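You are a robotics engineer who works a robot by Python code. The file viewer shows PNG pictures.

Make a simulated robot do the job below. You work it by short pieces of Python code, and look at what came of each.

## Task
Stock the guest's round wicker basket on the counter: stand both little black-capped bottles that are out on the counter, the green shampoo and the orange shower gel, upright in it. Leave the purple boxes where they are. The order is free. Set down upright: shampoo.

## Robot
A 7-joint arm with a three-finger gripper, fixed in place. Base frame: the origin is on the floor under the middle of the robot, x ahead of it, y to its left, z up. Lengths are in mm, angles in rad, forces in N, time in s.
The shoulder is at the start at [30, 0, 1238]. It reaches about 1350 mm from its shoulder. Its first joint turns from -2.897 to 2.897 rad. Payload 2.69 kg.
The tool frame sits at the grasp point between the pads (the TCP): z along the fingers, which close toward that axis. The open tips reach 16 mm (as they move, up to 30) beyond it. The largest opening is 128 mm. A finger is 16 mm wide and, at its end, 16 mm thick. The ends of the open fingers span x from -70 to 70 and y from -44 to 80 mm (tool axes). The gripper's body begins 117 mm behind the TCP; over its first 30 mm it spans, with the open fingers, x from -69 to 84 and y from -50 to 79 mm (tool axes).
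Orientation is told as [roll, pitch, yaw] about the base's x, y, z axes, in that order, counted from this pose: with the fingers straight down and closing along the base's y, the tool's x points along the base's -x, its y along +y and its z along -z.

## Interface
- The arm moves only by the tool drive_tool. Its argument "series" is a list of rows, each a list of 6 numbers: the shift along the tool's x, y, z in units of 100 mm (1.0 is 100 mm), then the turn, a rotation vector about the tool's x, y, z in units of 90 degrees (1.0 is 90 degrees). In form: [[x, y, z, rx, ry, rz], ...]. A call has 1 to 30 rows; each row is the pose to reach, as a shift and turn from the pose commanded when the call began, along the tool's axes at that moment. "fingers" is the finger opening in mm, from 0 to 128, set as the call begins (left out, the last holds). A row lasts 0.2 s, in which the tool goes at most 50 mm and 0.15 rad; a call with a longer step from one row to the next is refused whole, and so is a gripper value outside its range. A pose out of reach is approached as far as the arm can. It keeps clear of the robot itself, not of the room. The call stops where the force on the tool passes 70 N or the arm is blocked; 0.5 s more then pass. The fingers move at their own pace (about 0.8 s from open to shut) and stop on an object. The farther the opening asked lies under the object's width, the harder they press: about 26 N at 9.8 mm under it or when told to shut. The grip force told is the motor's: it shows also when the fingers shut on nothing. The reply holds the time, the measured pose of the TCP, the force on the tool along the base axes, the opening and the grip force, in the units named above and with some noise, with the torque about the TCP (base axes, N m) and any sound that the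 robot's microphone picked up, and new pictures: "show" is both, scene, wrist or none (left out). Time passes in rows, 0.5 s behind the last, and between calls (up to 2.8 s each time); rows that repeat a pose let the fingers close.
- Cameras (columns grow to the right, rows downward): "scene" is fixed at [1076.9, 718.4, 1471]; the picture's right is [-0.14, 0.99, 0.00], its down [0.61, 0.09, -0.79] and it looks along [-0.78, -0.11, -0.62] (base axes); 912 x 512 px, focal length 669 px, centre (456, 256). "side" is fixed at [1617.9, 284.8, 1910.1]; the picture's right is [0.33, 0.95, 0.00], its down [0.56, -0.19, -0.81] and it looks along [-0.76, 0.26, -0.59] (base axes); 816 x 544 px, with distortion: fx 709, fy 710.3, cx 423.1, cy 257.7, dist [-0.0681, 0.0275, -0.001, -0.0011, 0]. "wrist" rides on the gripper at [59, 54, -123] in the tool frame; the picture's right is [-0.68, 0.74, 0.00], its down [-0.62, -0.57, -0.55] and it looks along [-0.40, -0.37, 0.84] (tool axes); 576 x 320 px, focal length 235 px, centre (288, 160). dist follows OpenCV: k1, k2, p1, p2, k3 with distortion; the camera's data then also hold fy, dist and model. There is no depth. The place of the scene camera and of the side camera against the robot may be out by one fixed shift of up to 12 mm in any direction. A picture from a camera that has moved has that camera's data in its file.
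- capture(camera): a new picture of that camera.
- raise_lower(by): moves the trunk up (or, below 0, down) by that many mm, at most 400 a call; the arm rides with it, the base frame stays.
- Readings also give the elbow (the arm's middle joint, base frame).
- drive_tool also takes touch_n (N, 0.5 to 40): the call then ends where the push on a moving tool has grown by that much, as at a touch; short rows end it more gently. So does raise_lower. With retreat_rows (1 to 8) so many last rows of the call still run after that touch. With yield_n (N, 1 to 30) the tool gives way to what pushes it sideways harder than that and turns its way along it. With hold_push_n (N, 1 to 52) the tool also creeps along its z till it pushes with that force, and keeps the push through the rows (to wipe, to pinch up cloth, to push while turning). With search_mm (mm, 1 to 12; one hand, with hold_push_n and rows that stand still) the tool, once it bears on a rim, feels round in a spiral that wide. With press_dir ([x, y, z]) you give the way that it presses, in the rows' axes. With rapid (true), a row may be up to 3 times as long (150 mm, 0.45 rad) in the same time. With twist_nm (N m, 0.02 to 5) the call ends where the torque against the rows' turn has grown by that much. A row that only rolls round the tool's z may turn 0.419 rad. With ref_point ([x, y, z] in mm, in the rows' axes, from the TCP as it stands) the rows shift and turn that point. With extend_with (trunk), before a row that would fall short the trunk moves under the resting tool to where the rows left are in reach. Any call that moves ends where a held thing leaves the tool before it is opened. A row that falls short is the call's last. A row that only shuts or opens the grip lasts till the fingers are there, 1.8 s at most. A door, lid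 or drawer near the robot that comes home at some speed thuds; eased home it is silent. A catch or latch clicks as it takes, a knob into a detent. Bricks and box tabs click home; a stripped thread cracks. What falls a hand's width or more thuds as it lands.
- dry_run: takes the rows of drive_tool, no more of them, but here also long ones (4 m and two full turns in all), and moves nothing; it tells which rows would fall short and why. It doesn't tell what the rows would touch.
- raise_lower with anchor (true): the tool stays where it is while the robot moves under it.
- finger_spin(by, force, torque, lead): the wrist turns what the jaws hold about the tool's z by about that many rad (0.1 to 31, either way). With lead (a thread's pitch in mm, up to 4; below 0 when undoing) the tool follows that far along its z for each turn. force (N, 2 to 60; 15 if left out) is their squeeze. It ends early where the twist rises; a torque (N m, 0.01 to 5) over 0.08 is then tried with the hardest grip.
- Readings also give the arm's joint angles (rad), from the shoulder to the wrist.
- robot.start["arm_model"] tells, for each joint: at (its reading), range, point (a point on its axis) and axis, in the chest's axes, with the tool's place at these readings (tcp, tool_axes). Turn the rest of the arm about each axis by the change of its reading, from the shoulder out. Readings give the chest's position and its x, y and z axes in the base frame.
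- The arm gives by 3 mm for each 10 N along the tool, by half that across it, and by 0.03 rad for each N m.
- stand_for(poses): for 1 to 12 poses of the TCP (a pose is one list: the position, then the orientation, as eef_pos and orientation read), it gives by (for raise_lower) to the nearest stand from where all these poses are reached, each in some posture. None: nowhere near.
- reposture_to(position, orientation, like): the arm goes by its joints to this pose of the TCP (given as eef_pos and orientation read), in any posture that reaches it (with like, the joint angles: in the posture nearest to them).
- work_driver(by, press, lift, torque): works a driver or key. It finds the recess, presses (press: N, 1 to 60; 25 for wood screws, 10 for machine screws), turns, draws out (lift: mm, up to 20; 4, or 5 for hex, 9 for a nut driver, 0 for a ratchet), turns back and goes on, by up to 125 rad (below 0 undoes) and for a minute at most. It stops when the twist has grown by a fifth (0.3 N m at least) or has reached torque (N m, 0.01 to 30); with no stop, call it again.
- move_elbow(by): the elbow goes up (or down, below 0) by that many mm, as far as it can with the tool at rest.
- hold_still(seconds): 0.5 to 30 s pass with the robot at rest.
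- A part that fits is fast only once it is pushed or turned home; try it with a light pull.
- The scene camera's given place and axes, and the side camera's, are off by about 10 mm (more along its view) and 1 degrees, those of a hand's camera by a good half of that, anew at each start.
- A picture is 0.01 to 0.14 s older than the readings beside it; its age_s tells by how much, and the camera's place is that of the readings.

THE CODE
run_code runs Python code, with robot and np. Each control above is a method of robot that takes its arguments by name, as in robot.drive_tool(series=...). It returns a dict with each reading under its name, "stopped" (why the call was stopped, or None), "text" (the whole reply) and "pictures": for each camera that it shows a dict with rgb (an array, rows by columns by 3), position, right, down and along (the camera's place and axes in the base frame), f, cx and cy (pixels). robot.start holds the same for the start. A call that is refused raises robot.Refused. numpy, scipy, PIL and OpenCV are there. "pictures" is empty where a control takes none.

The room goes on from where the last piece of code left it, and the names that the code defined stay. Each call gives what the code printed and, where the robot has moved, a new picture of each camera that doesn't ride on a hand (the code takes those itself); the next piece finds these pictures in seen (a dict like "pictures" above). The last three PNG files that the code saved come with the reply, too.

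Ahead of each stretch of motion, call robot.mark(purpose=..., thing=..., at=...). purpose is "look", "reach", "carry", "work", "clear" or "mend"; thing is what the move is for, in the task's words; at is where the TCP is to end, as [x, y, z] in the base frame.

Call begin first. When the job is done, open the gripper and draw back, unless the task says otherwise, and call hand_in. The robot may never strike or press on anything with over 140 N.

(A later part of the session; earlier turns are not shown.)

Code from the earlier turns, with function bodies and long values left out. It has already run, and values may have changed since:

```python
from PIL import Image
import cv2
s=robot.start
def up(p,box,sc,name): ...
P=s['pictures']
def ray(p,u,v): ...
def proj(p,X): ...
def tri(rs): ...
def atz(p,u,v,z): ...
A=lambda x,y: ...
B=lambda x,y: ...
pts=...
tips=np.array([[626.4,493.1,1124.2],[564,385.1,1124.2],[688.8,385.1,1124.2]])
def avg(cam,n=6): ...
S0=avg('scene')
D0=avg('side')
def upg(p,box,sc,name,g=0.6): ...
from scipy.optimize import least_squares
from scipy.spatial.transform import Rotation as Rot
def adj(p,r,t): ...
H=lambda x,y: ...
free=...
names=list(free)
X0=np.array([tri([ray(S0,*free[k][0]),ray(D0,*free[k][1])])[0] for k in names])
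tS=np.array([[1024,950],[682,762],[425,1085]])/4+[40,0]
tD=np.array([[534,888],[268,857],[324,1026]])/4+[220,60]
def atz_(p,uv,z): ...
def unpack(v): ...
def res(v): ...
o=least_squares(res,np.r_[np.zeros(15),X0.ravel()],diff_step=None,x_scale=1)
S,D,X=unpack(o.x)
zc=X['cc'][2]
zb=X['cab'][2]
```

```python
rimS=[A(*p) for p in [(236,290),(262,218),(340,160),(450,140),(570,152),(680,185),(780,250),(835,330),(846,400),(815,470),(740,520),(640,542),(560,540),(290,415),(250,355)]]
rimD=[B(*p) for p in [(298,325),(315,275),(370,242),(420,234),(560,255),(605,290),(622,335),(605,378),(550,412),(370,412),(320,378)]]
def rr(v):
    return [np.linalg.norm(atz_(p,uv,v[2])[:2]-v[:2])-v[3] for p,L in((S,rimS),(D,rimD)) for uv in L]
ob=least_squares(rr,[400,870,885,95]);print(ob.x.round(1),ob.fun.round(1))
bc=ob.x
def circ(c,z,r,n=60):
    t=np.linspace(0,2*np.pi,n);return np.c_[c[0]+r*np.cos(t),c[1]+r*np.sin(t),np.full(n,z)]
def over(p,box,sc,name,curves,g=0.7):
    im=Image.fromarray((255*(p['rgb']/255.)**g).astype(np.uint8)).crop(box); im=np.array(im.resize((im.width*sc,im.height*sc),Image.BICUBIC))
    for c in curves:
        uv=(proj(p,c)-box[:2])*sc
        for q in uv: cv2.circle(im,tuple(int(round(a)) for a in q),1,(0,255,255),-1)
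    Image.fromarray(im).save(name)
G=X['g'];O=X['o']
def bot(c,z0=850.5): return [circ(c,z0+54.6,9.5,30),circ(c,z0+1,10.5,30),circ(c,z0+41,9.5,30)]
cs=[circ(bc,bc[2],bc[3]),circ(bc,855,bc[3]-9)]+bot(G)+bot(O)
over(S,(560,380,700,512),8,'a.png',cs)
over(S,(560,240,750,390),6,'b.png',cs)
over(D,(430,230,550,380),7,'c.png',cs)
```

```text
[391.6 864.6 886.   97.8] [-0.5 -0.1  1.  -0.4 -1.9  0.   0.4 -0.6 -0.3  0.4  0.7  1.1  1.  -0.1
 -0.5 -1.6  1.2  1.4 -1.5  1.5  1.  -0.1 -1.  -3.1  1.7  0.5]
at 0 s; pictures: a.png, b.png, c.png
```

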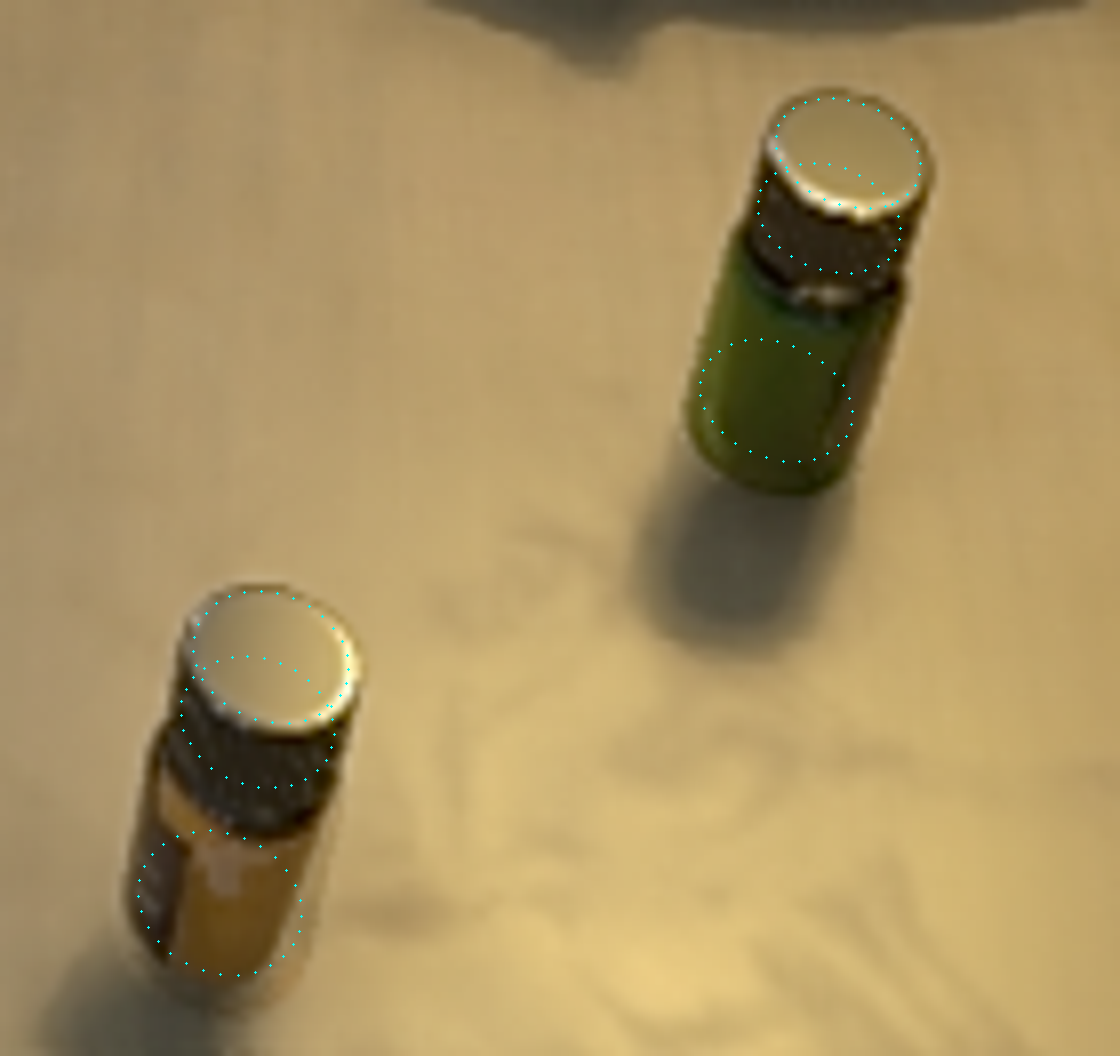

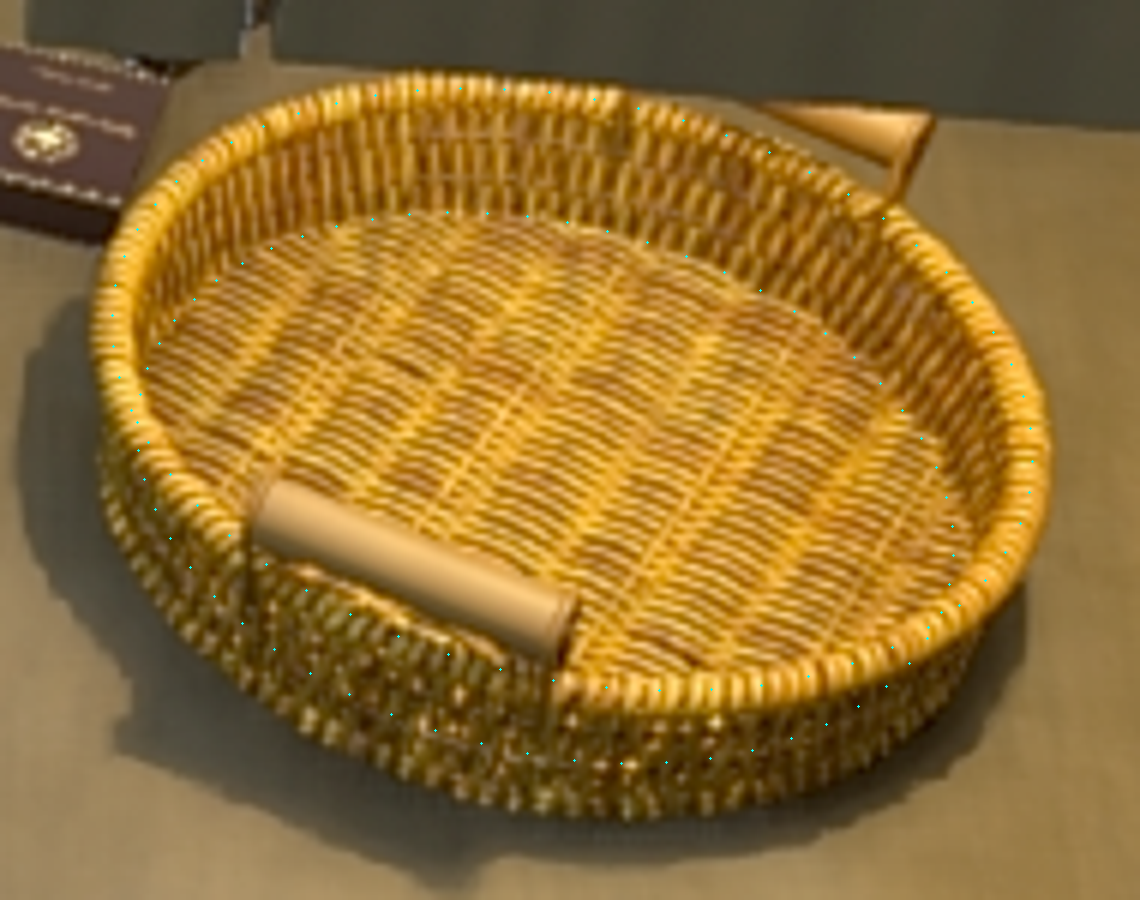

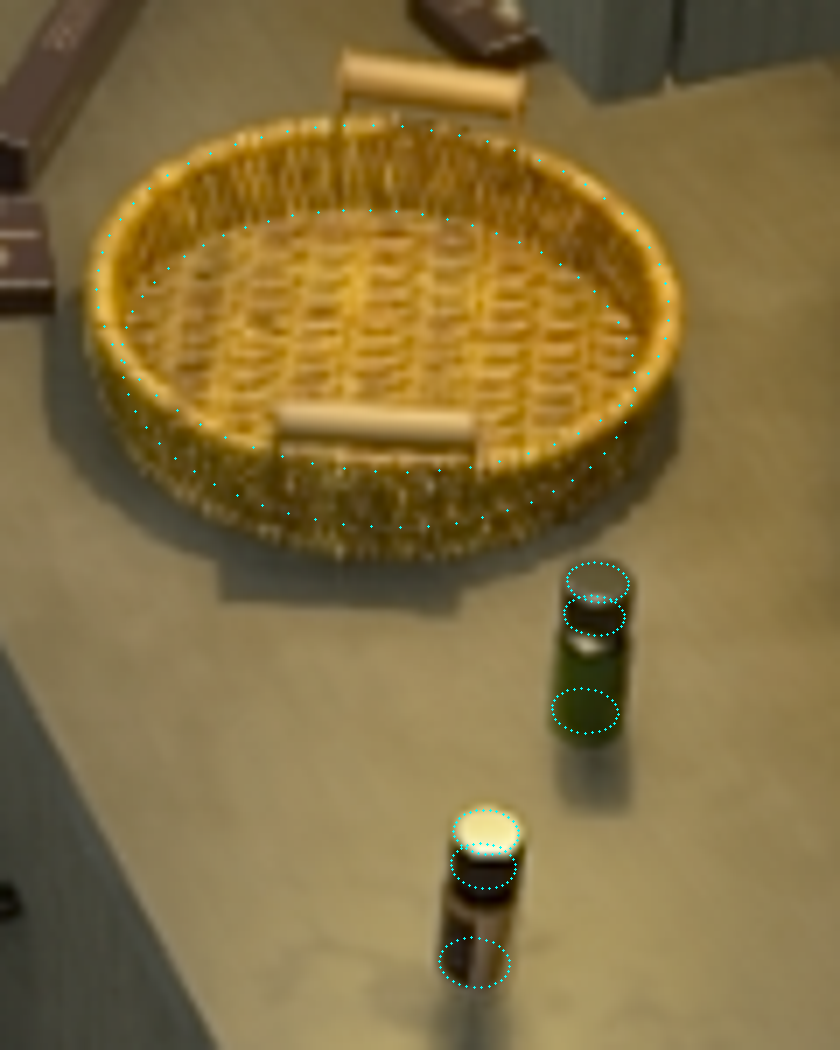

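```python
am=s['arm_model']
def fk(q,chest=(0,0,1238.)):
    R=np.eye(3);t=np.zeros(3);Ps=[];As=[]
    for i in range(7):
        p=np.array(am['point'][i]);a=np.array(am['axis'][i]);a/=np.linalg.norm(a)
        Ps.append(R@p+t+chest);As.append(R@a)
        Ri=Rot.from_rotvec(a*(q[i]-am['at'][i])).as_matrix()
        t=R@(p-Ri@p)+t;R=R@Ri
    return R@np.array(am['tcp'])+t+chest,R@np.array(am['tool_axes']).T,np.array(Ps),np.array(As)
print(fk(s['joint angles'],np.array(s['chest position'])))
w0=np.array([626.4,421.1,1420.2]);ax=np.array([-0.5757,0.8177,0]);fd=-np.array([0.6494,0.4572,-0.6077]);nu=np.cross(ax,fd);nu*=np.sign(nu[2])
def ring(c,a,b,r,n=50):
    t=np.linspace(0,2*np.pi,n)[:,None];return c+r*(np.cos(t)*a+np.sin(t)*b)
def seg(a,b,n=20):return np.linspace(a,b,n)
cs=[ring(w0+ax*k,fd,nu,48) for k in(-35,35)]+[seg(w0-ax*50,w0+ax*50)]+[ring(w0+fd*k,ax,nu,30) for k in(150,250,350)]
for a in(-1,1):
    cs.append(seg(w0+fd*50+nu*40+a*ax*40,w0+fd*120+nu*40+a*ax*40))
cs.append(seg(w0+fd*120+nu*40-ax*40,w0+fd*120+nu*40+ax*40));cs.append(seg(w0+fd*120+nu*40-ax*40,w0+fd*120-nu*40-ax*40))
over(D,(130,0,380,250),5,'a.png',cs)
print(robot.dry_run(series=[[0,0,2,0,0,0],[0.5,4.3,2.4,0,0,0]]))
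print(robot.stand_for(poses=[[575,858,890,0,0,0],[666,779,890,0,0,0],[390,820,895,0,0,0]]))
```

```text
(array([ 625.25728561,  420.32347574, 1142.16016135]), array([[-9.99999909e-01,  6.99241616e-05,  4.43539046e-04],
       [ 7.00656879e-05,  9.99999949e-01,  3.41621404e-04],
       [-4.43505135e-04,  3.41662451e-04, -9.99999853e-01]]), array([[2.88000000e+01, 8.00000000e-01, 1.06100000e+03],
       [2.88000085e+01, 7.99991454e-01, 1.23900000e+03],
       [1.13234793e+02, 6.01638699e+01, 1.49449690e+03],
       [2.72040832e+02, 1.71883719e+02, 1.69517173e+03],
       [4.00230584e+02, 2.62054910e+02, 1.63211276e+03],
       [6.25161085e+02, 4.20155815e+02, 1.42216011e+03],
       [6.25185129e+02, 4.20172732e+02, 1.35216012e+03]]), array([[ 9.99999990e-05,  9.99999990e-05, -9.99999990e-01],
       [-5.75289092e-01,  8.17950158e-01,  6.68782762e-08],
       [-5.75289092e-01,  8.17950158e-01,  6.68782762e-08],
       [-5.75289092e-01,  8.17950158e-01,  6.68782762e-08],
       [ 6.50049715e-01,  4.57190952e-01, -6.06969358e-01],
       [-5.75289092e-01,  8.17950158e-01,  6.68782762e-08],
       [ 4.43539042e-04,  3.41621401e-04, -9.99999843e-01]]))
{'stopped': None, 'text': 'every row is in reach', 'every row is in reach': '', 'pictures': {}}
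{'stopped': None, 'text': 'by: None', 'by': None, 'pictures': {}}
at 0 s; pictures: scene, side, a.png
```

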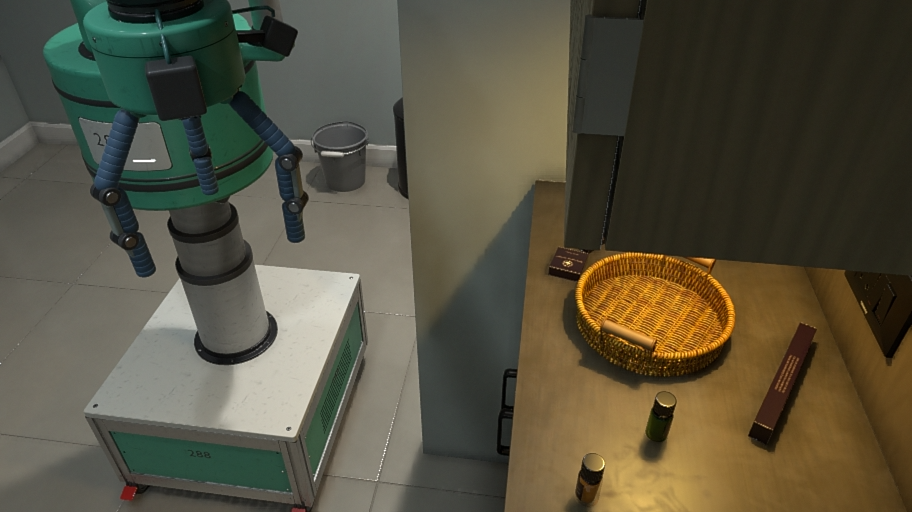

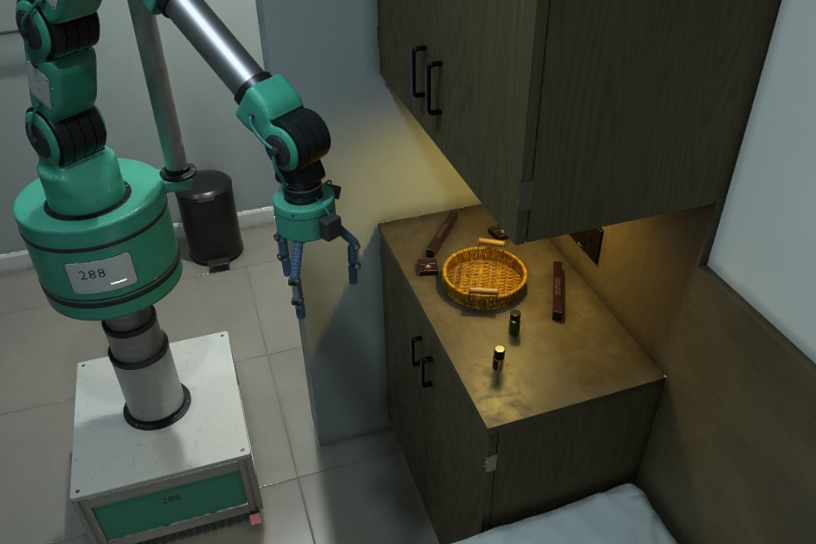

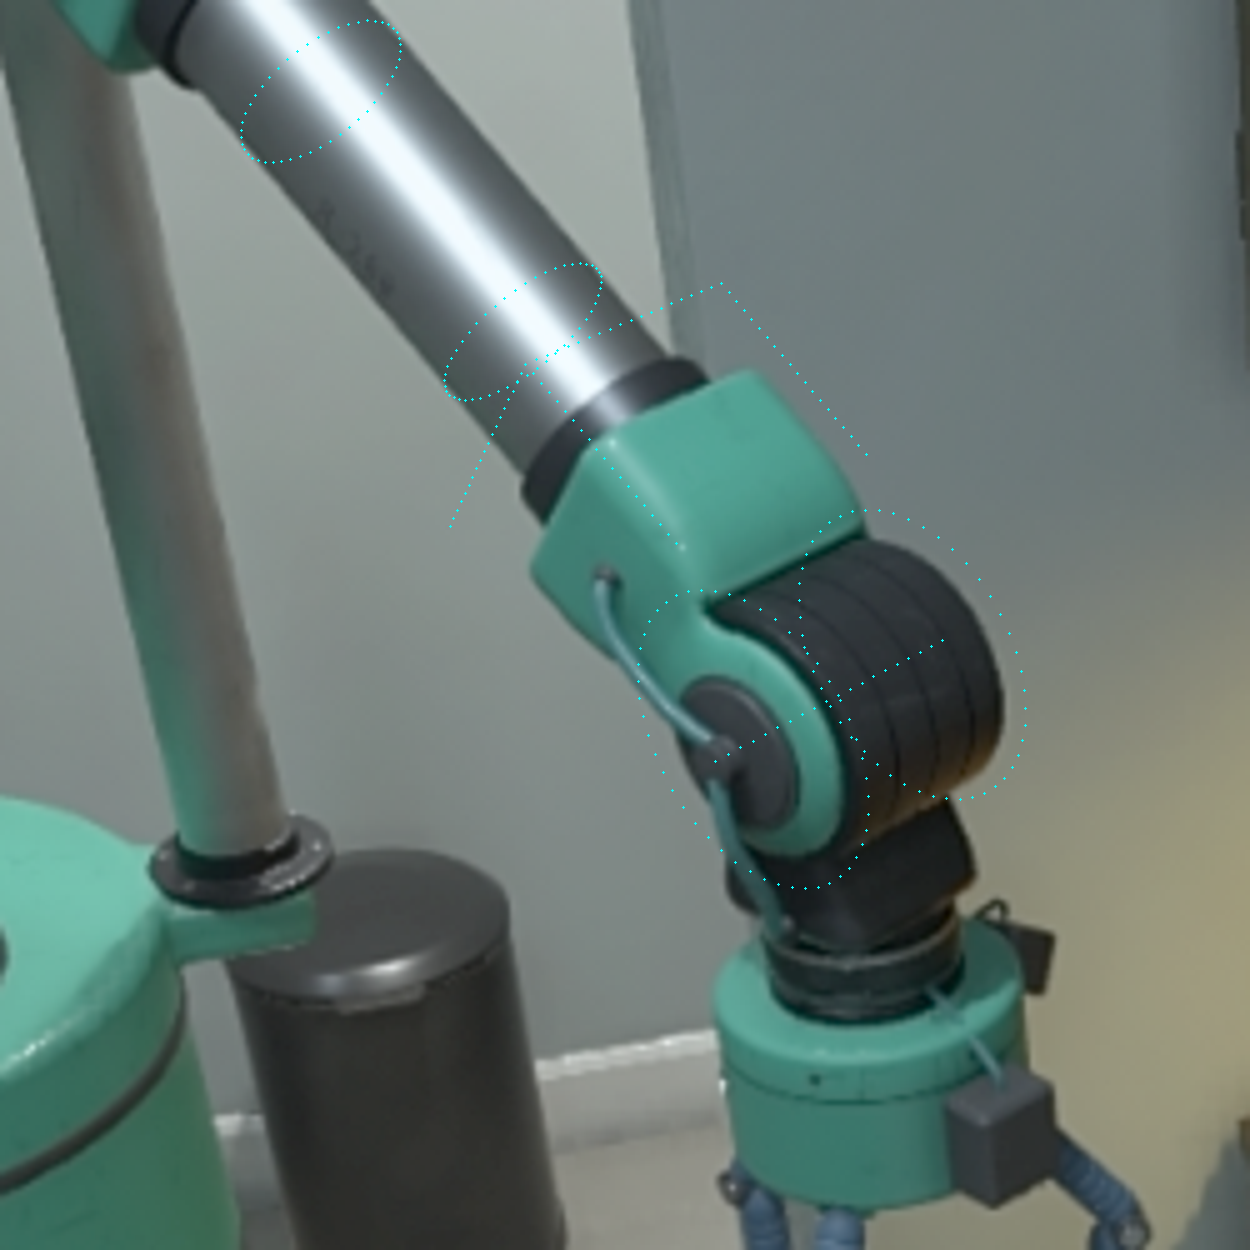

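```python
for p in [[575,858,890,0,0,0],[666,779,890,0,0,0],[390,820,895,0,0,0],[575,858,930,0,0,0],[666,779,930,0,0,0],[626,421,1140,0,0,0],[560,640,930,0,0,0],[1050,0,890,0,0,0],[1000,0,890,0,0,0]]:
    print(p,robot.stand_for(poses=[p])['text'])
R0=np.diag([-1.,1,-1])
for p in [[575,858,890],[666,779,890],[390,820,895],[575,858,940],[666,779,940]]:
    d=R0.T@(np.array(p)-s['eef_pos'])/100
    print(p,robot.dry_run(series=[[0,0,2,0,0,0],list(d)+[0,0,0]])['text'])
lo,hi=np.array(am['range']).T
def ik(p,R,q0,chest,j4=None):
    def f(q):
        t,Rr,_,_=fk(q,chest)
        r=np.r_[t-p,300*Rot.from_matrix(Rr@R.T).as_rotvec(),0.01*(q-q0)]
        return r if j4 is None else np.r_[r,3*(q[3]-j4)]
    o=least_squares(f,np.clip(q0,lo+1e-3,hi-1e-3),bounds=(lo,hi));return o.x,np.linalg.norm(o.fun[:6])
def dcab(P):
    P=np.atleast_2d(P);dy=719-P[:,1];dz=1272-P[:,2]
    return np.where((dy>0)&(dz>0),np.hypot(dy,dz),np.maximum(dy,dz))
def clear(q,chest):
    t,R,Ps,As=fk(q,chest);w=Ps[5];fd=-As[4];ax=As[5];nu=np.cross(ax,fd)
    L=[ring(w+ax*k,fd,nu,43,24) for k in(-40,40)]+[ring(w+fd*k,ax,nu,35,16) for k in range(100,400,15)]
    L+=[seg(w+fd*40+nu*39*b+a*ax*39,w+fd*102+nu*39*b+a*ax*39,6) for a in(-1,1) for b in(-1,1)]
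    L+=[seg(w+fd*395+nu*50*b+a*ax*50,w+fd*520+nu*50*b+a*ax*50,6) for a in(-1,1) for b in(-1,1)]
    return round(dcab(np.vstack(L)).min(),1),round(np.degrees(np.arcsin(fd[2])),1)
for cz in(1238,1130,1054):
  for p in [[575,858,890],[666,779,890],[420,850,895],[360,830,895],[575,858,925],[420,850,925]]:
    out=[]
    for j4 in(0.1,0.5,0.8,1.2):
        q,e=ik(np.array(p),R0,np.array([-1,1.2,0.3,0.6,0,1.3,1]),(0,0,cz),j4)
        out.append((q[[1,2,3,5]].round(2).tolist(),round(e),*map(float,clear(q,(0,0,cz)))))
    print(cz,p,out)
```

```text
[575, 858, 890, 0, 0, 0] by: None
[666, 779, 890, 0, 0, 0] by: 0.0
[390, 820, 895, 0, 0, 0] by: 0.0
[575, 858, 930, 0, 0, 0] by: None
[666, 779, 930, 0, 0, 0] by: 0.0
[626, 421, 1140, 0, 0, 0] by: 0.0
[560, 640, 930, 0, 0, 0] by: 0.0
[1050, 0, 890, 0, 0, 0] by: None
[1000, 0, 890, 0, 0, 0] by: 0.0
[575, 858, 890] every row is in reach
[666, 779, 890] every row is in reach
[390, 820, 895] every row is in reach
[575, 858, 940] every row is in reach
[666, 779, 940] every row is in reach
1238 [575, 858, 890] [([1.14, 0.6, 0.1, 1.3], 0, 19.3, 15.5), ([1.16, 0.32, 0.5, 1.17], 0, -3.6, 23.2), ([1.31, -0.08, 0.8, 1.11], 0, -12.8, 26.6), ([1.52, -0.45, 0.95, 1.13], 0, -9.7, 25.5)]
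1238 [666, 779, 890] [([1.08, 0.68, 0.1, 1.28], 0, 35.5, 16.6), ([1.1, 0.4, 0.5, 1.15], 0, 23.0, 24.4), ([1.23, 0.03, 0.8, 1.08], 0, 14.9, 28.2), ([1.48, -0.45, 1.02, 1.09], 0, 16.2, 27.6)]
1238 [420, 850, 895] [([0.77, 1.07, 0.1, 1.2], 0, 2.8, 21.4), ([0.78, 0.8, 0.5, 1.06], 0, -11.7, 29.3), ([0.87, 0.5, 0.8, 0.97], 0, -22.9, 34.4), ([1.12, -0.08, 1.2, 0.9], 0, -31.1, 38.6)]
1238 [360, 830, 895] [([0.62, 1.26, 0.1, 1.16], 0, 7.5, 23.4), ([0.63, 0.99, 0.5, 1.02], 0, -8.4, 31.5), ([0.71, 0.7, 0.8, 0.93], 0, -18.0, 36.9), ([0.93, 0.18, 1.2, 0.83], 0, -26.6, 42.5)]
1238 [575, 858, 925] [([1.09, 0.62, 0.1, 1.33], 0, -6.8, 13.7), ([1.12, 0.33, 0.5, 1.2], 0, -22.5, 21.5), ([1.26, -0.06, 0.8, 1.14], 0, -30.5, 24.9), ([1.48, -0.45, 0.96, 1.15], 0, -28.1, 23.8)]
1238 [420, 850, 925] [([0.73, 1.08, 0.1, 1.23], 0, -14.5, 19.6), ([0.75, 0.81, 0.5, 1.09], 0, -29.6, 27.6), ([0.83, 0.51, 0.8, 1.0], 0, -39.4, 32.7), ([1.08, -0.07, 1.2, 0.93], 0, -46.7, 36.9)]
1130 [575, 858, 890] [([1.02, 0.61, 0.1, 1.4], 0, 38.6, 9.6), ([1.05, 0.33, 0.5, 1.27], 0, 13.7, 17.3), ([1.19, -0.06, 0.8, 1.21], 0, 3.4, 20.7), ([1.41, -0.45, 0.96, 1.23], 0, 6.6, 19.7)]
1130 [666, 779, 890] [([0.97, 0.69, 0.1, 1.39], 0, 45.0, 10.6), ([0.98, 0.41, 0.5, 1.25], 0, 32.8, 18.4), ([1.11, 0.05, 0.8, 1.18], 0, 27.3, 22.3), ([1.37, -0.45, 1.03, 1.19], 0, 28.0, 21.7)]
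1130 [420, 850, 895] [([0.65, 1.08, 0.1, 1.31], 0, 22.6, 14.8), ([0.67, 0.8, 0.5, 1.17], 0, -0.5, 22.8), ([0.75, 0.5, 0.8, 1.08], 0, -9.0, 27.9), ([1.0, -0.07, 1.2, 1.01], 0, -18.0, 32.1)]
1130 [360, 830, 895] [([0.49, 1.27, 0.1, 1.28], 0, 24.3, 16.6), ([0.51, 0.99, 0.5, 1.14], 0, 5.0, 24.6), ([0.59, 0.71, 0.8, 1.05], 0, -5.8, 30.1), ([0.8, 0.19, 1.2, 0.95], 0, -15.8, 35.6)]
1130 [575, 858, 925] [([1.0, 0.6, 0.1, 1.44], 0, 11.5, 7.4), ([1.02, 0.31, 0.5, 1.31], 0, -9.5, 15.1), ([1.18, -0.08, 0.8, 1.25], 0, -16.7, 18.4), ([1.38, -0.45, 0.95, 1.27], 0, -13.9, 17.3)]
1130 [420, 850, 925] [([0.63, 1.07, 0.1, 1.35], 0, -0.4, 12.9), ([0.64, 0.79, 0.5, 1.21], 0, -17.1, 20.9), ([0.73, 0.49, 0.8, 1.12], 0, -26.4, 26.0), ([0.98, -0.09, 1.2, 1.05], 0, -34.4, 30.0)]
1054 [575, 858, 890] [([0.98, 0.57, 0.1, 1.49], 0, 53.5, 4.7), ([1.01, 0.28, 0.5, 1.35], 0, 29.2, 12.4), ([1.17, -0.13, 0.8, 1.3], 0, 19.4, 15.5), ([1.35, -0.45, 0.92, 1.32], 0, 23.4, 14.2)]
1054 [666, 779, 890] [([0.92, 0.65, 0.1, 1.47], 0, 53.0, 5.7), ([0.94, 0.36, 0.5, 1.34], 0, 40.3, 13.5), ([1.08, -0.01, 0.8, 1.27], 0, 34.6, 17.2), ([1.31, -0.45, 1.0, 1.29], 0, 35.9, 16.3)]
1054 [420, 850, 895] [([0.6, 1.05, 0.1, 1.4], 0, 36.3, 9.9), ([0.61, 0.77, 0.5, 1.26], 0, 13.6, 17.8), ([0.7, 0.47, 0.8, 1.17], 0, -0.6, 22.9), ([0.96, -0.12, 1.2, 1.1], 0, -7.0, 26.7)]
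1054 [360, 830, 895] [([0.43, 1.24, 0.1, 1.37], 0, 37.1, 11.5), ([0.45, 0.96, 0.5, 1.23], 0, 17.2, 19.5), ([0.53, 0.68, 0.8, 1.14], 0, 4.4, 24.9), ([0.75, 0.15, 1.2, 1.04], 0, -6.2, 30.3)]
1054 [575, 858, 925] [([0.98, 0.53, 0.1, 1.53], 0, 24.0, 2.2), ([1.0, 0.24, 0.5, 1.4], 0, 4.0, 9.9), ([1.18, -0.19, 0.8, 1.35], 0, -3.7, 12.6), ([1.33, -0.45, 0.89, 1.37], 0, 0.1, 11.3)]
1054 [420, 850, 925] [([0.58, 1.03, 0.1, 1.43], 0, 12.8, 7.8), ([0.6, 0.75, 0.5, 1.3], 0, -5.9, 15.8), ([0.69, 0.45, 0.8, 1.21], 0, -17.0, 20.8), ([0.95, -0.16, 1.2, 1.15], 0, -23.2, 24.4)]
at 0 s; pictures: scene, side
```

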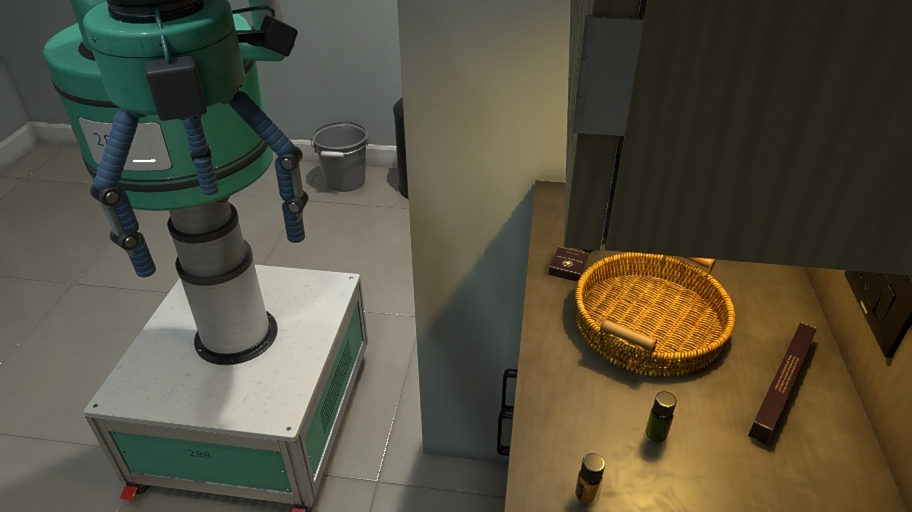

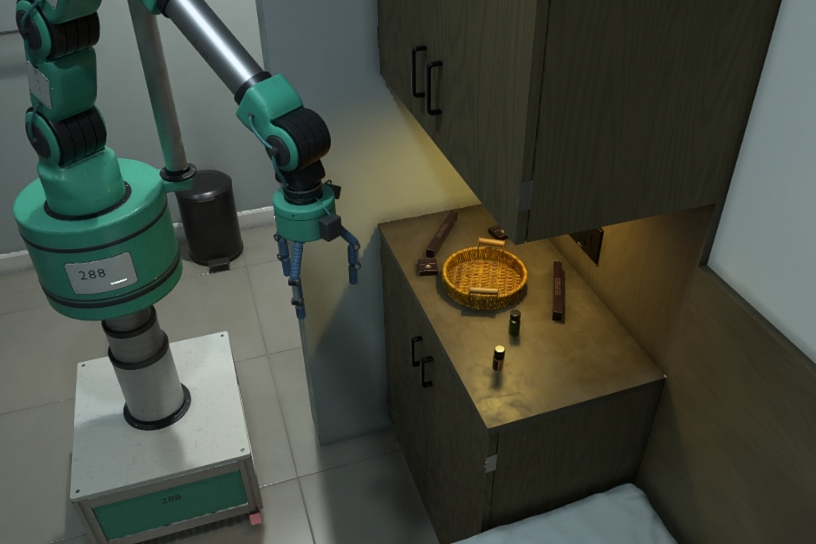

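```python
def Rt(yaw,tilt=0,az=90):
    # tilt: fingers lean toward azimuth az (wrist goes the other way)
    a=np.radians(az);k=np.array([np.sin(a),-np.cos(a),0])
    return Rot.from_rotvec(k*np.radians(tilt)).as_matrix()@Rot.from_euler('z',yaw,degrees=True).as_matrix()@R0
print(Rt(30,20)[:,2])
ch=np.array([0,0,1054.])
q0=np.array(s['joint angles'])
for j4 in (0.1,0.2):
  pre=np.array([592,650,915.])
  q1,e=ik(pre,Rt(30),np.array([-.85,.3,1.4,.1,0,1.3,.3]),ch,j4);print(q1.round(3),e)
  for u in np.linspace(0,1,11):
    q=q0+(q1-q0)*u;t,R,_,_=fk(q,ch);print(t.round(),R[:,2].round(2),clear(q,ch))
```

```text
[ 2.09426937e-17  3.42020143e-01 -9.39692621e-01]
[-0.858  0.299  1.364  0.1    0.     1.379  0.334] 4.930792102058543e-08
[626. 419. 957.] [ 0.  0. -1.] (np.float64(244.4), np.float64(37.4))
[640. 452. 957.] [ 0.  0. -1.] (np.float64(212.2), np.float64(34.7))
[650. 483. 955.] [ 0.  0. -1.] (np.float64(181.3), np.float64(32.1))
[656. 513. 952.] [ 0.  0. -1.] (np.float64(152.4), np.float64(29.5))
[658. 540. 947.] [ 0.  0. -1.] (np.float64(126.1), np.float64(26.8))
[656. 566. 942.] [ 0.  0. -1.] (np.float64(102.5), np.float64(24.2))
[650. 589. 937.] [ 0.  0. -1.] (np.float64(82.7), np.float64(21.5))
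[640. 609. 931.] [ 0.  0. -1.] (np.float64(67.3), np.float64(18.9))
[627. 626. 925.] [ 0.  0. -1.] (np.float64(56.9), np.float64(16.3))
[611. 640. 920.] [ 0.  0. -1.] (np.float64(50.3), np.float64(13.6))
[592. 650. 915.] [ 0. -0. -1.] (np.float64(47.9), np.float64(11.0))
[-0.858  0.292  1.306  0.2    0.     1.344  0.334] 6.325574833458537e-08
[626. 419. 957.] [ 0.  0. -1.] (np.float64(244.4), np.float64(37.4))
[638. 450. 957.] [ 0.  0. -1.] (np.float64(213.5), np.float64(34.9))
[647. 480. 955.] [ 0.  0. -1.] (np.float64(183.8), np.float64(32.5))
[651. 509. 952.] [ 0.  0. -1.] (np.float64(155.8), np.float64(30.1))
[653. 536. 948.] [ 0.  0. -1.] (np.float64(129.9), np.float64(27.6))
[651. 562. 943.] [ 0.  0. -1.] (np.float64(106.6), np.float64(25.2))
[645. 585. 937.] [ 0.  0. -1.] (np.float64(86.5), np.float64(22.8))
[636. 605. 932.] [ 0.  0. -1.] (np.float64(70.4), np.float64(20.3))
[625. 623. 926.] [ 0.  0. -1.] (np.float64(58.9), np.float64(17.9))
[610. 638. 920.] [ 0.  0. -1.] (np.float64(51.2), np.float64(15.5))
[592. 650. 915.] [ 0. -0. -1.] (np.float64(48.0), np.float64(13.0))
at 0 s; pictures: none, as the robot has not moved
```

```python
robot.mark(purpose='reach',thing='orange shower gel',at=[666,779,892])
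def show(r):
    print({k:r[k] for k in('stopped','time','eef_pos','orientation','wrist_force','wrist_torque','gripper_width','grasp_force','joint angles','chest position') if k in r})
    print('clear',clear(np.array(r['joint angles']),np.array(r['chest position'])),[l for l in r['text'].split('\n') if 'sound' in l or 'heard' in l])
r=robot.raise_lower(by=-183);show(r)
q1,e=ik(pre,Rt(30),np.array([-.85,.3,1.4,.1,0,1.3,.3]),np.array(r['chest position']),0.12)
r=robot.reposture_to(position=pre.tolist(),orientation=[0,0,float(np.radians(30))],like=q1.tolist());show(r);print(r['text'])
W1=avg('wrist',3);upg(W1,(0,0,576,320),2,'a.png',.8)
```

```text
{'stopped': None, 'time': 2.8, 'eef_pos': [625.9, 419.9, 959.2], 'orientation': [0.0, 0.001, 0.0], 'wrist_force': [0.1, -0.2, 0.1], 'wrist_torque': [0.03, 0.01, 0.0], 'gripper_width': 127.9, 'grasp_force': 0.2, 'joint angles': [-0.614, 0.38, 0.232, 1.611, 0.0, 0.918, 0.614], 'chest position': [0.5, -0.4, 1055.6]}
clear (np.float64(244.1), np.float64(37.4)) []
{'stopped': None, 'time': 6.8, 'eef_pos': [593.1, 649.6, 914.3], 'orientation': [0.001, -0.005, 0.522], 'wrist_force': [-0.1, -0.9, -0.3], 'wrist_torque': [0.0, 0.01, -0.01], 'gripper_width': 127.9, 'grasp_force': 0.1, 'joint angles': [-0.859, 0.323, 1.018, 0.592, 0.0, 1.206, 0.337], 'chest position': [-0.1, -0.4, 1051.4]}
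clear (np.float64(49.5), np.float64(20.8)) []
time: 6.8
eef_pos: [593.1, 649.6, 914.3]
orientation: [0.001, -0.005, 0.522]
wrist_force: [-0.1, -0.9, -0.3]
wrist_torque: [0.0, 0.01, -0.01]
gripper_width: 127.9
grasp_force: 0.1
joint angles: [-0.859, 0.323, 1.018, 0.592, 0.0, 1.206, 0.337]
elbow: [271.5, 278.1, 1330.0]
trunk travel left (down, up): [-2.0, 348.0]
chest position: [-0.1, -0.4, 1051.4]
chest axes: [[1.0, 0.0, -0.0001], [0.0, 1.0, -0.0001], [0.0001, 0.0001, 1.0]]
at 7 s; pictures: scene, side, a.png
```

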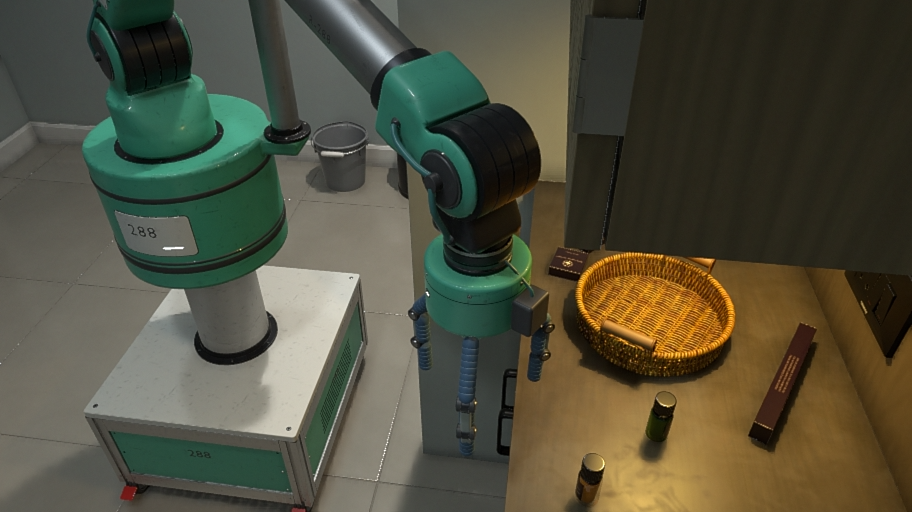

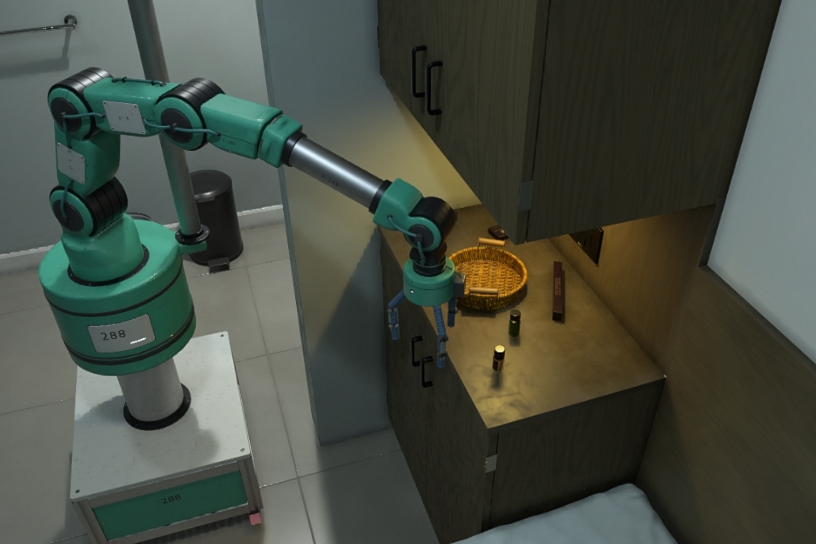

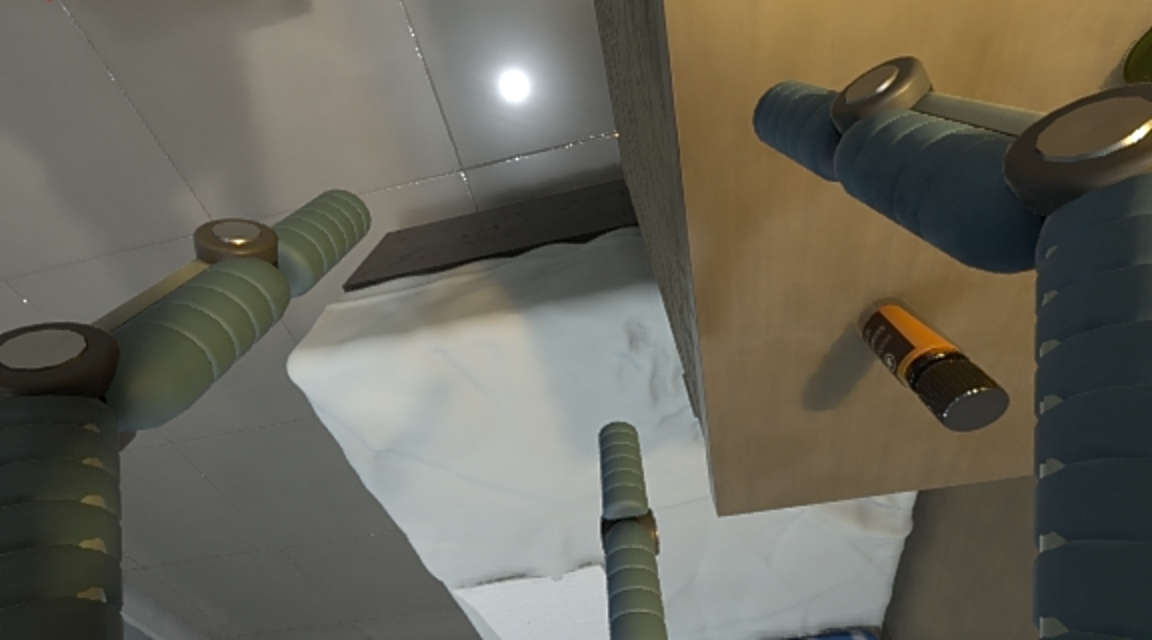

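```python
S1=avg('scene');D1=avg('side');r1=r
print(tri([ray(S,*free['o'][0]),ray(D,*free['o'][1]),ray(W1,977/2,410/2)]))
print(tri([ray(D,*H(976,857)),ray(W1,719/2,516/2)]))
print(atz(W1,665/2,0,850),atz(W1,719/2,516/2,850),atz(W1,1030/2,476/2,850))
def bot(c,z0=850.,h=59): return [circ(c,z0+h,10.5,30),circ(c,z0+1,12,30),circ(c,z0+h-17,10.5,30)]
over(W1,(400,130,530,230),8,'a.png',bot(O,847))
def tipsat(r,w=None,ext=16):
    R=Rot.from_euler('xyz',r['orientation']).as_matrix()@R0;rad=r['gripper_width']/2+8
    return [np.array(r['eef_pos'])+R@np.array([rad*np.cos(a),rad*np.sin(a),ext]) for a in np.radians([90,210,330])]
cs=[circ(t,t[2],8,16) for t in tipsat(r)]
over(dict(S,rgb=S1['rgb']),(390,280,630,512),5,'b.png',cs)
over(dict(D,rgb=D1['rgb']),(370,260,530,390),7,'c.png',cs)
def lnorm(q,poses,chest,n=4):
    q=np.array(q,float);out=[]
    for p,R in poses:
        for it in range(30):
            t,Rr,Ps,As=fk(q,chest);e=np.r_[(p-t)/1000,Rot.from_matrix(R@Rr.T).as_rotvec()]
            if np.linalg.norm(e)<1e-4:break
            J=np.vstack([np.cross(As,(t-Ps)/1000).T,As.T]);dq=np.linalg.pinv(J)@e
            m=((q<=lo+1e-6)&(dq<0))|((q>=hi-1e-6)&(dq>0))
            if m.any():J[:,m]=0;dq=np.linalg.pinv(J)@e
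            q=np.clip(q+dq*min(1,.03/np.abs(dq).max()),lo,hi)
        out.append(q.copy())
    return out
ch=np.array(r['chest position'])
ps=[(np.array(p),Rt(30)) for p in [(666,779,890),(358,842,895),(575,858,890),(420,838,895)]]
for qq in (r['joint angles'],q1):
    for q in lnorm(qq,ps,ch):print(q.round(2),clear(q,ch))
print(fk(q1,ch)[2][3])
```

```text
(array([667.7, 780.8, 909. ]), [np.float64(2.3), np.float64(3.1), np.float64(5.4)])
(array([808.1, 697.7, 848.1]), [np.float64(1.7), np.float64(1.7)])
[517.6 698.2 850. ] [806.1 699.1 850. ] [808.9 888.  850. ]
[-0.89  0.91  0.57  0.24  0.    1.42  0.36] (np.float64(48.2), np.float64(8.6))
[-1.2   0.48  0.93  0.48  0.    1.25  0.68] (np.float64(15.2), np.float64(18.6))
[-1.01  0.97  0.51  0.21  0.    1.45  0.48] (np.float64(46.7), np.float64(6.9))
[-1.14  0.56  0.88  0.43  0.    1.28  0.61] (np.float64(20.2), np.float64(16.7))
[-0.89  0.93  0.67  0.03  0.    1.5   0.36] (np.float64(56.0), np.float64(4.0))
[-1.2   0.47  1.16  0.15  0.    1.36  0.68] (np.float64(33.4), np.float64(11.9))
[-1.01  1.    0.59  0.03  0.    1.52  0.48] (np.float64(57.8), np.float64(2.9))
[-1.14  0.55  1.08  0.13  0.    1.38  0.61] (np.float64(36.5), np.float64(10.7))
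[ 259.73042936  265.83974615 1248.0784499 ]
at 7 s; pictures: a.png, b.png, c.png
```

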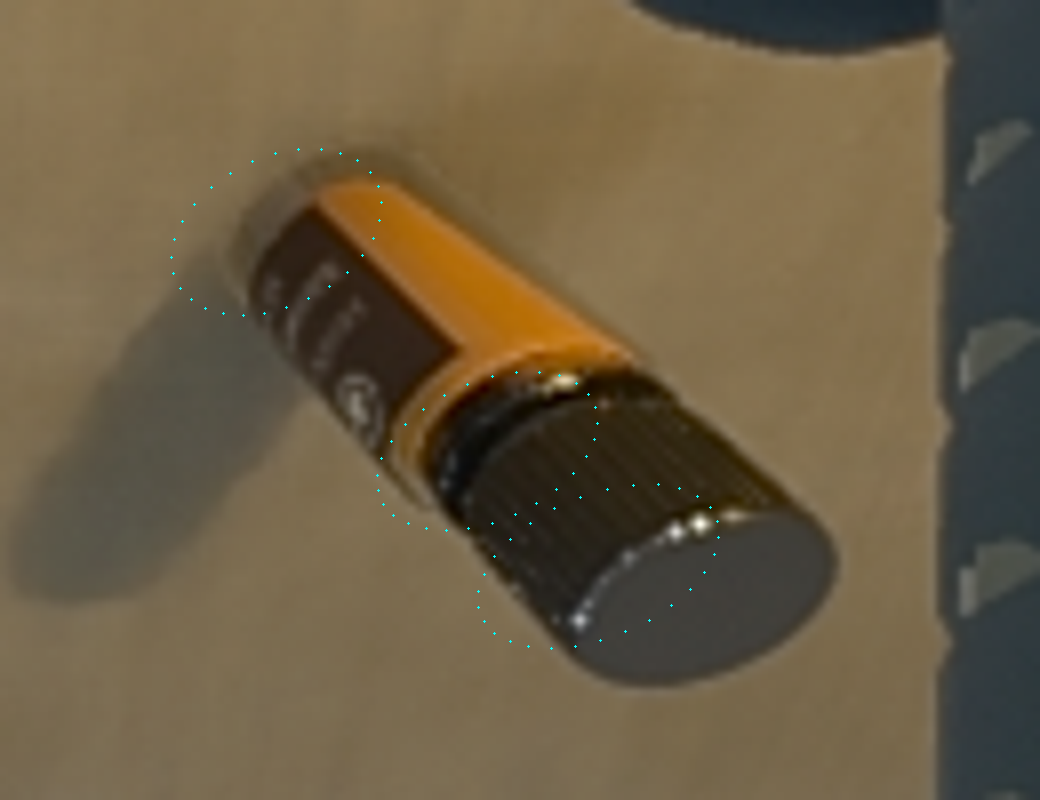

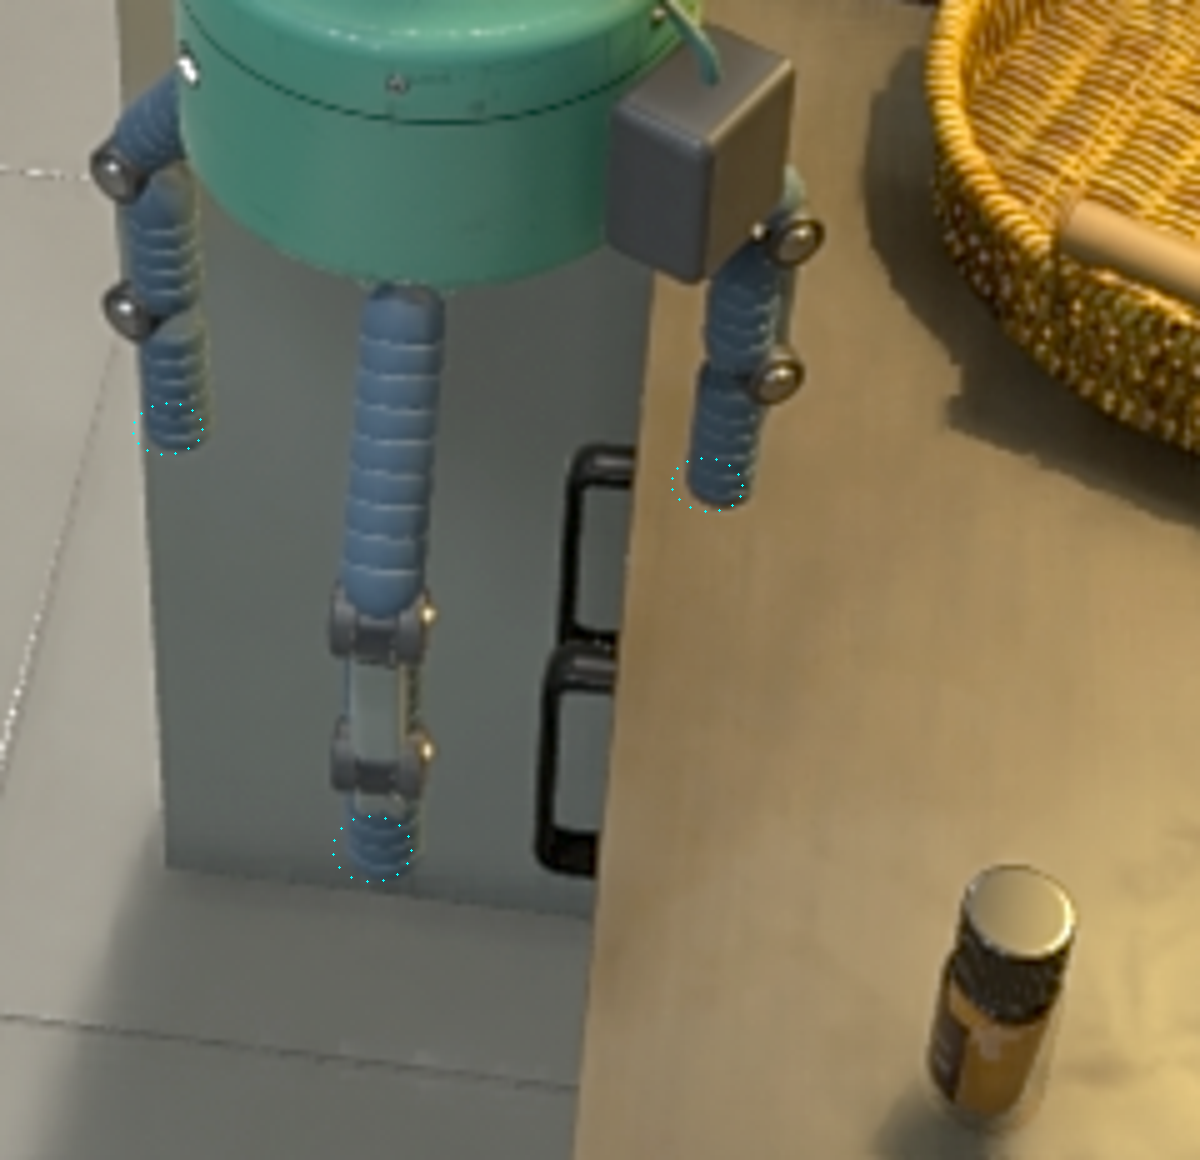

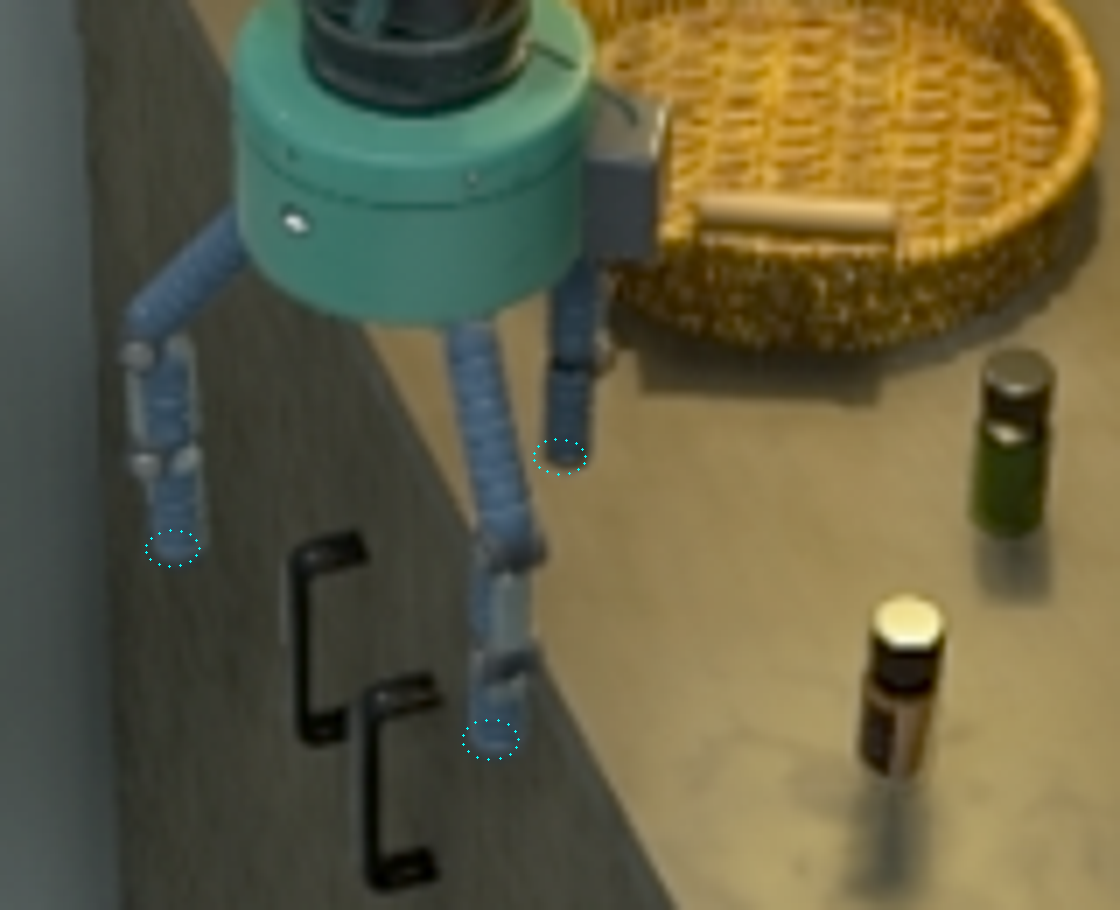

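```python
tips1=np.array(tipsat(r1))
print((proj(S,tips1)-[390,280])*5,(proj(W1,tips1))*2)
tS1=np.array([[719,484],[382,848],[175,428]])/5+[390,280];tD1=np.array([[567,454],[494,738],[177,546]])/7+[370,260]
tW=np.array([[778,115],[618,432],[346,212]])/2
free['g']=(np.array([848,153])/8+[560,380],np.array([1017,373])/7+[370,260])
free['o']=(np.array([272,658])/8+[560,380],np.array([908,622])/7+[370,260])
def res2(v):
    S,D,X=unpack(v[:-6]);W=adj(W1,v[-6:-3]/1000,v[-3:]);r=[res(v[:-6]),v[-6:-3]/7,v[-3:]/4]
    zc=X['cc'][2];gb=np.r_[X['g'][:2],zc+1];ob_=np.r_[X['o'][:2],zc+1]
    r+=[(proj(S,tips1)-tS1).ravel()/.8,(proj(D,tips1)-tD1).ravel()/.6,(proj(W,tips1)-tW).ravel()/2,
      (proj(W,X['o'])[0]-(np.array([703,598])/8+[400,130]))/.7,(proj(W,ob_)[0]-(np.array([325,230])/8+[400,130]))/1.5,
      (proj(S,gb)[0]-(np.array([772,425])/8+[560,380]))/.7,(proj(S,ob_)[0]-(np.array([215,935])/8+[560,380]))/1,(proj(D,gb)[0]-(np.array([586,722])/7+[430,230]))/.7]
    c=atz_(D,H(976,857),zc);r.append((proj(W,c)[0]-[719/2,516/2])/1)
    r.append(np.array([atz_(W,(665/2,0),zc)[1]-c[1],atz_(S,H(1010,1020),zc)[1]-c[1]])/1.5)
    return np.concatenate(r)
o2=least_squares(res2,np.r_[o.x,np.zeros(6)]);S,D,X=unpack(o2.x[:-6]);print(o2.cost,o2.x[:15].round(1),o2.x[-6:].round(1));print(o2.fun[-38:].round(1))
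for k in ('g','o','cc','cab','nhL','nhR'):print(k,X[k].round(1))
ob=least_squares(rr,[400,870,885,95]);bc=ob.x;print(bc.round(1))
G=X['g'];O=X['o'];Wa=adj(W1,o2.x[-6:-3]/1000,o2.x[-3:]);zc=X['cc'][2]
over(Wa,(400,130,530,230),8,'a.png',bot(O,zc,O[2]-zc))
over(S,(560,380,700,512),8,'b.png',bot(O,zc,O[2]-zc)+bot(G,zc,O[2]-zc))
```

```text
[[706.48911707 484.03801805]
 [371.7182169  848.40850362]
 [167.10262535 428.32429919]] [[757.58090102 147.68187124]
 [610.98513566 439.02548446]
 [356.08026603 237.67385864]]
12.38125763374792 [ -5.6  -1.9  -2.6  -1.4 -13.5   2.5  -3.2  -3.   -2.1  -1.6   3.4   2.
  -1.2  -3.9   1.7] [-2.7 -0.9 -2.4  9.1 -3.4 -5.5]
[-0.4 -0.1 -0.3  2.3 -0.9 -1.4 -0.7 -0.1 -0.3  0.5 -0.1 -0.  -0.6  0.
  0.3  0.2 -0.2  0.1  0.2 -0.3 -0.   0.   0.2  0.6 -0.6 -0.   0.5  0.
 -0.5  0.3  0.2 -0.2 -0.  -0.   0.1  0.1 -0.2 -0.1]
g [579.5 854.4 909.7]
o [670.3 776.5 910.2]
cc [ 61.1 693.4 849.4]
cab [ 806.   717.3 1272.4]
nhL [468.2 792.6 903.5]
nhR [493.3 850.8 903.5]
[393.7 861.5 886.3  97.2]
at 7 s; pictures: a.png, b.png
```

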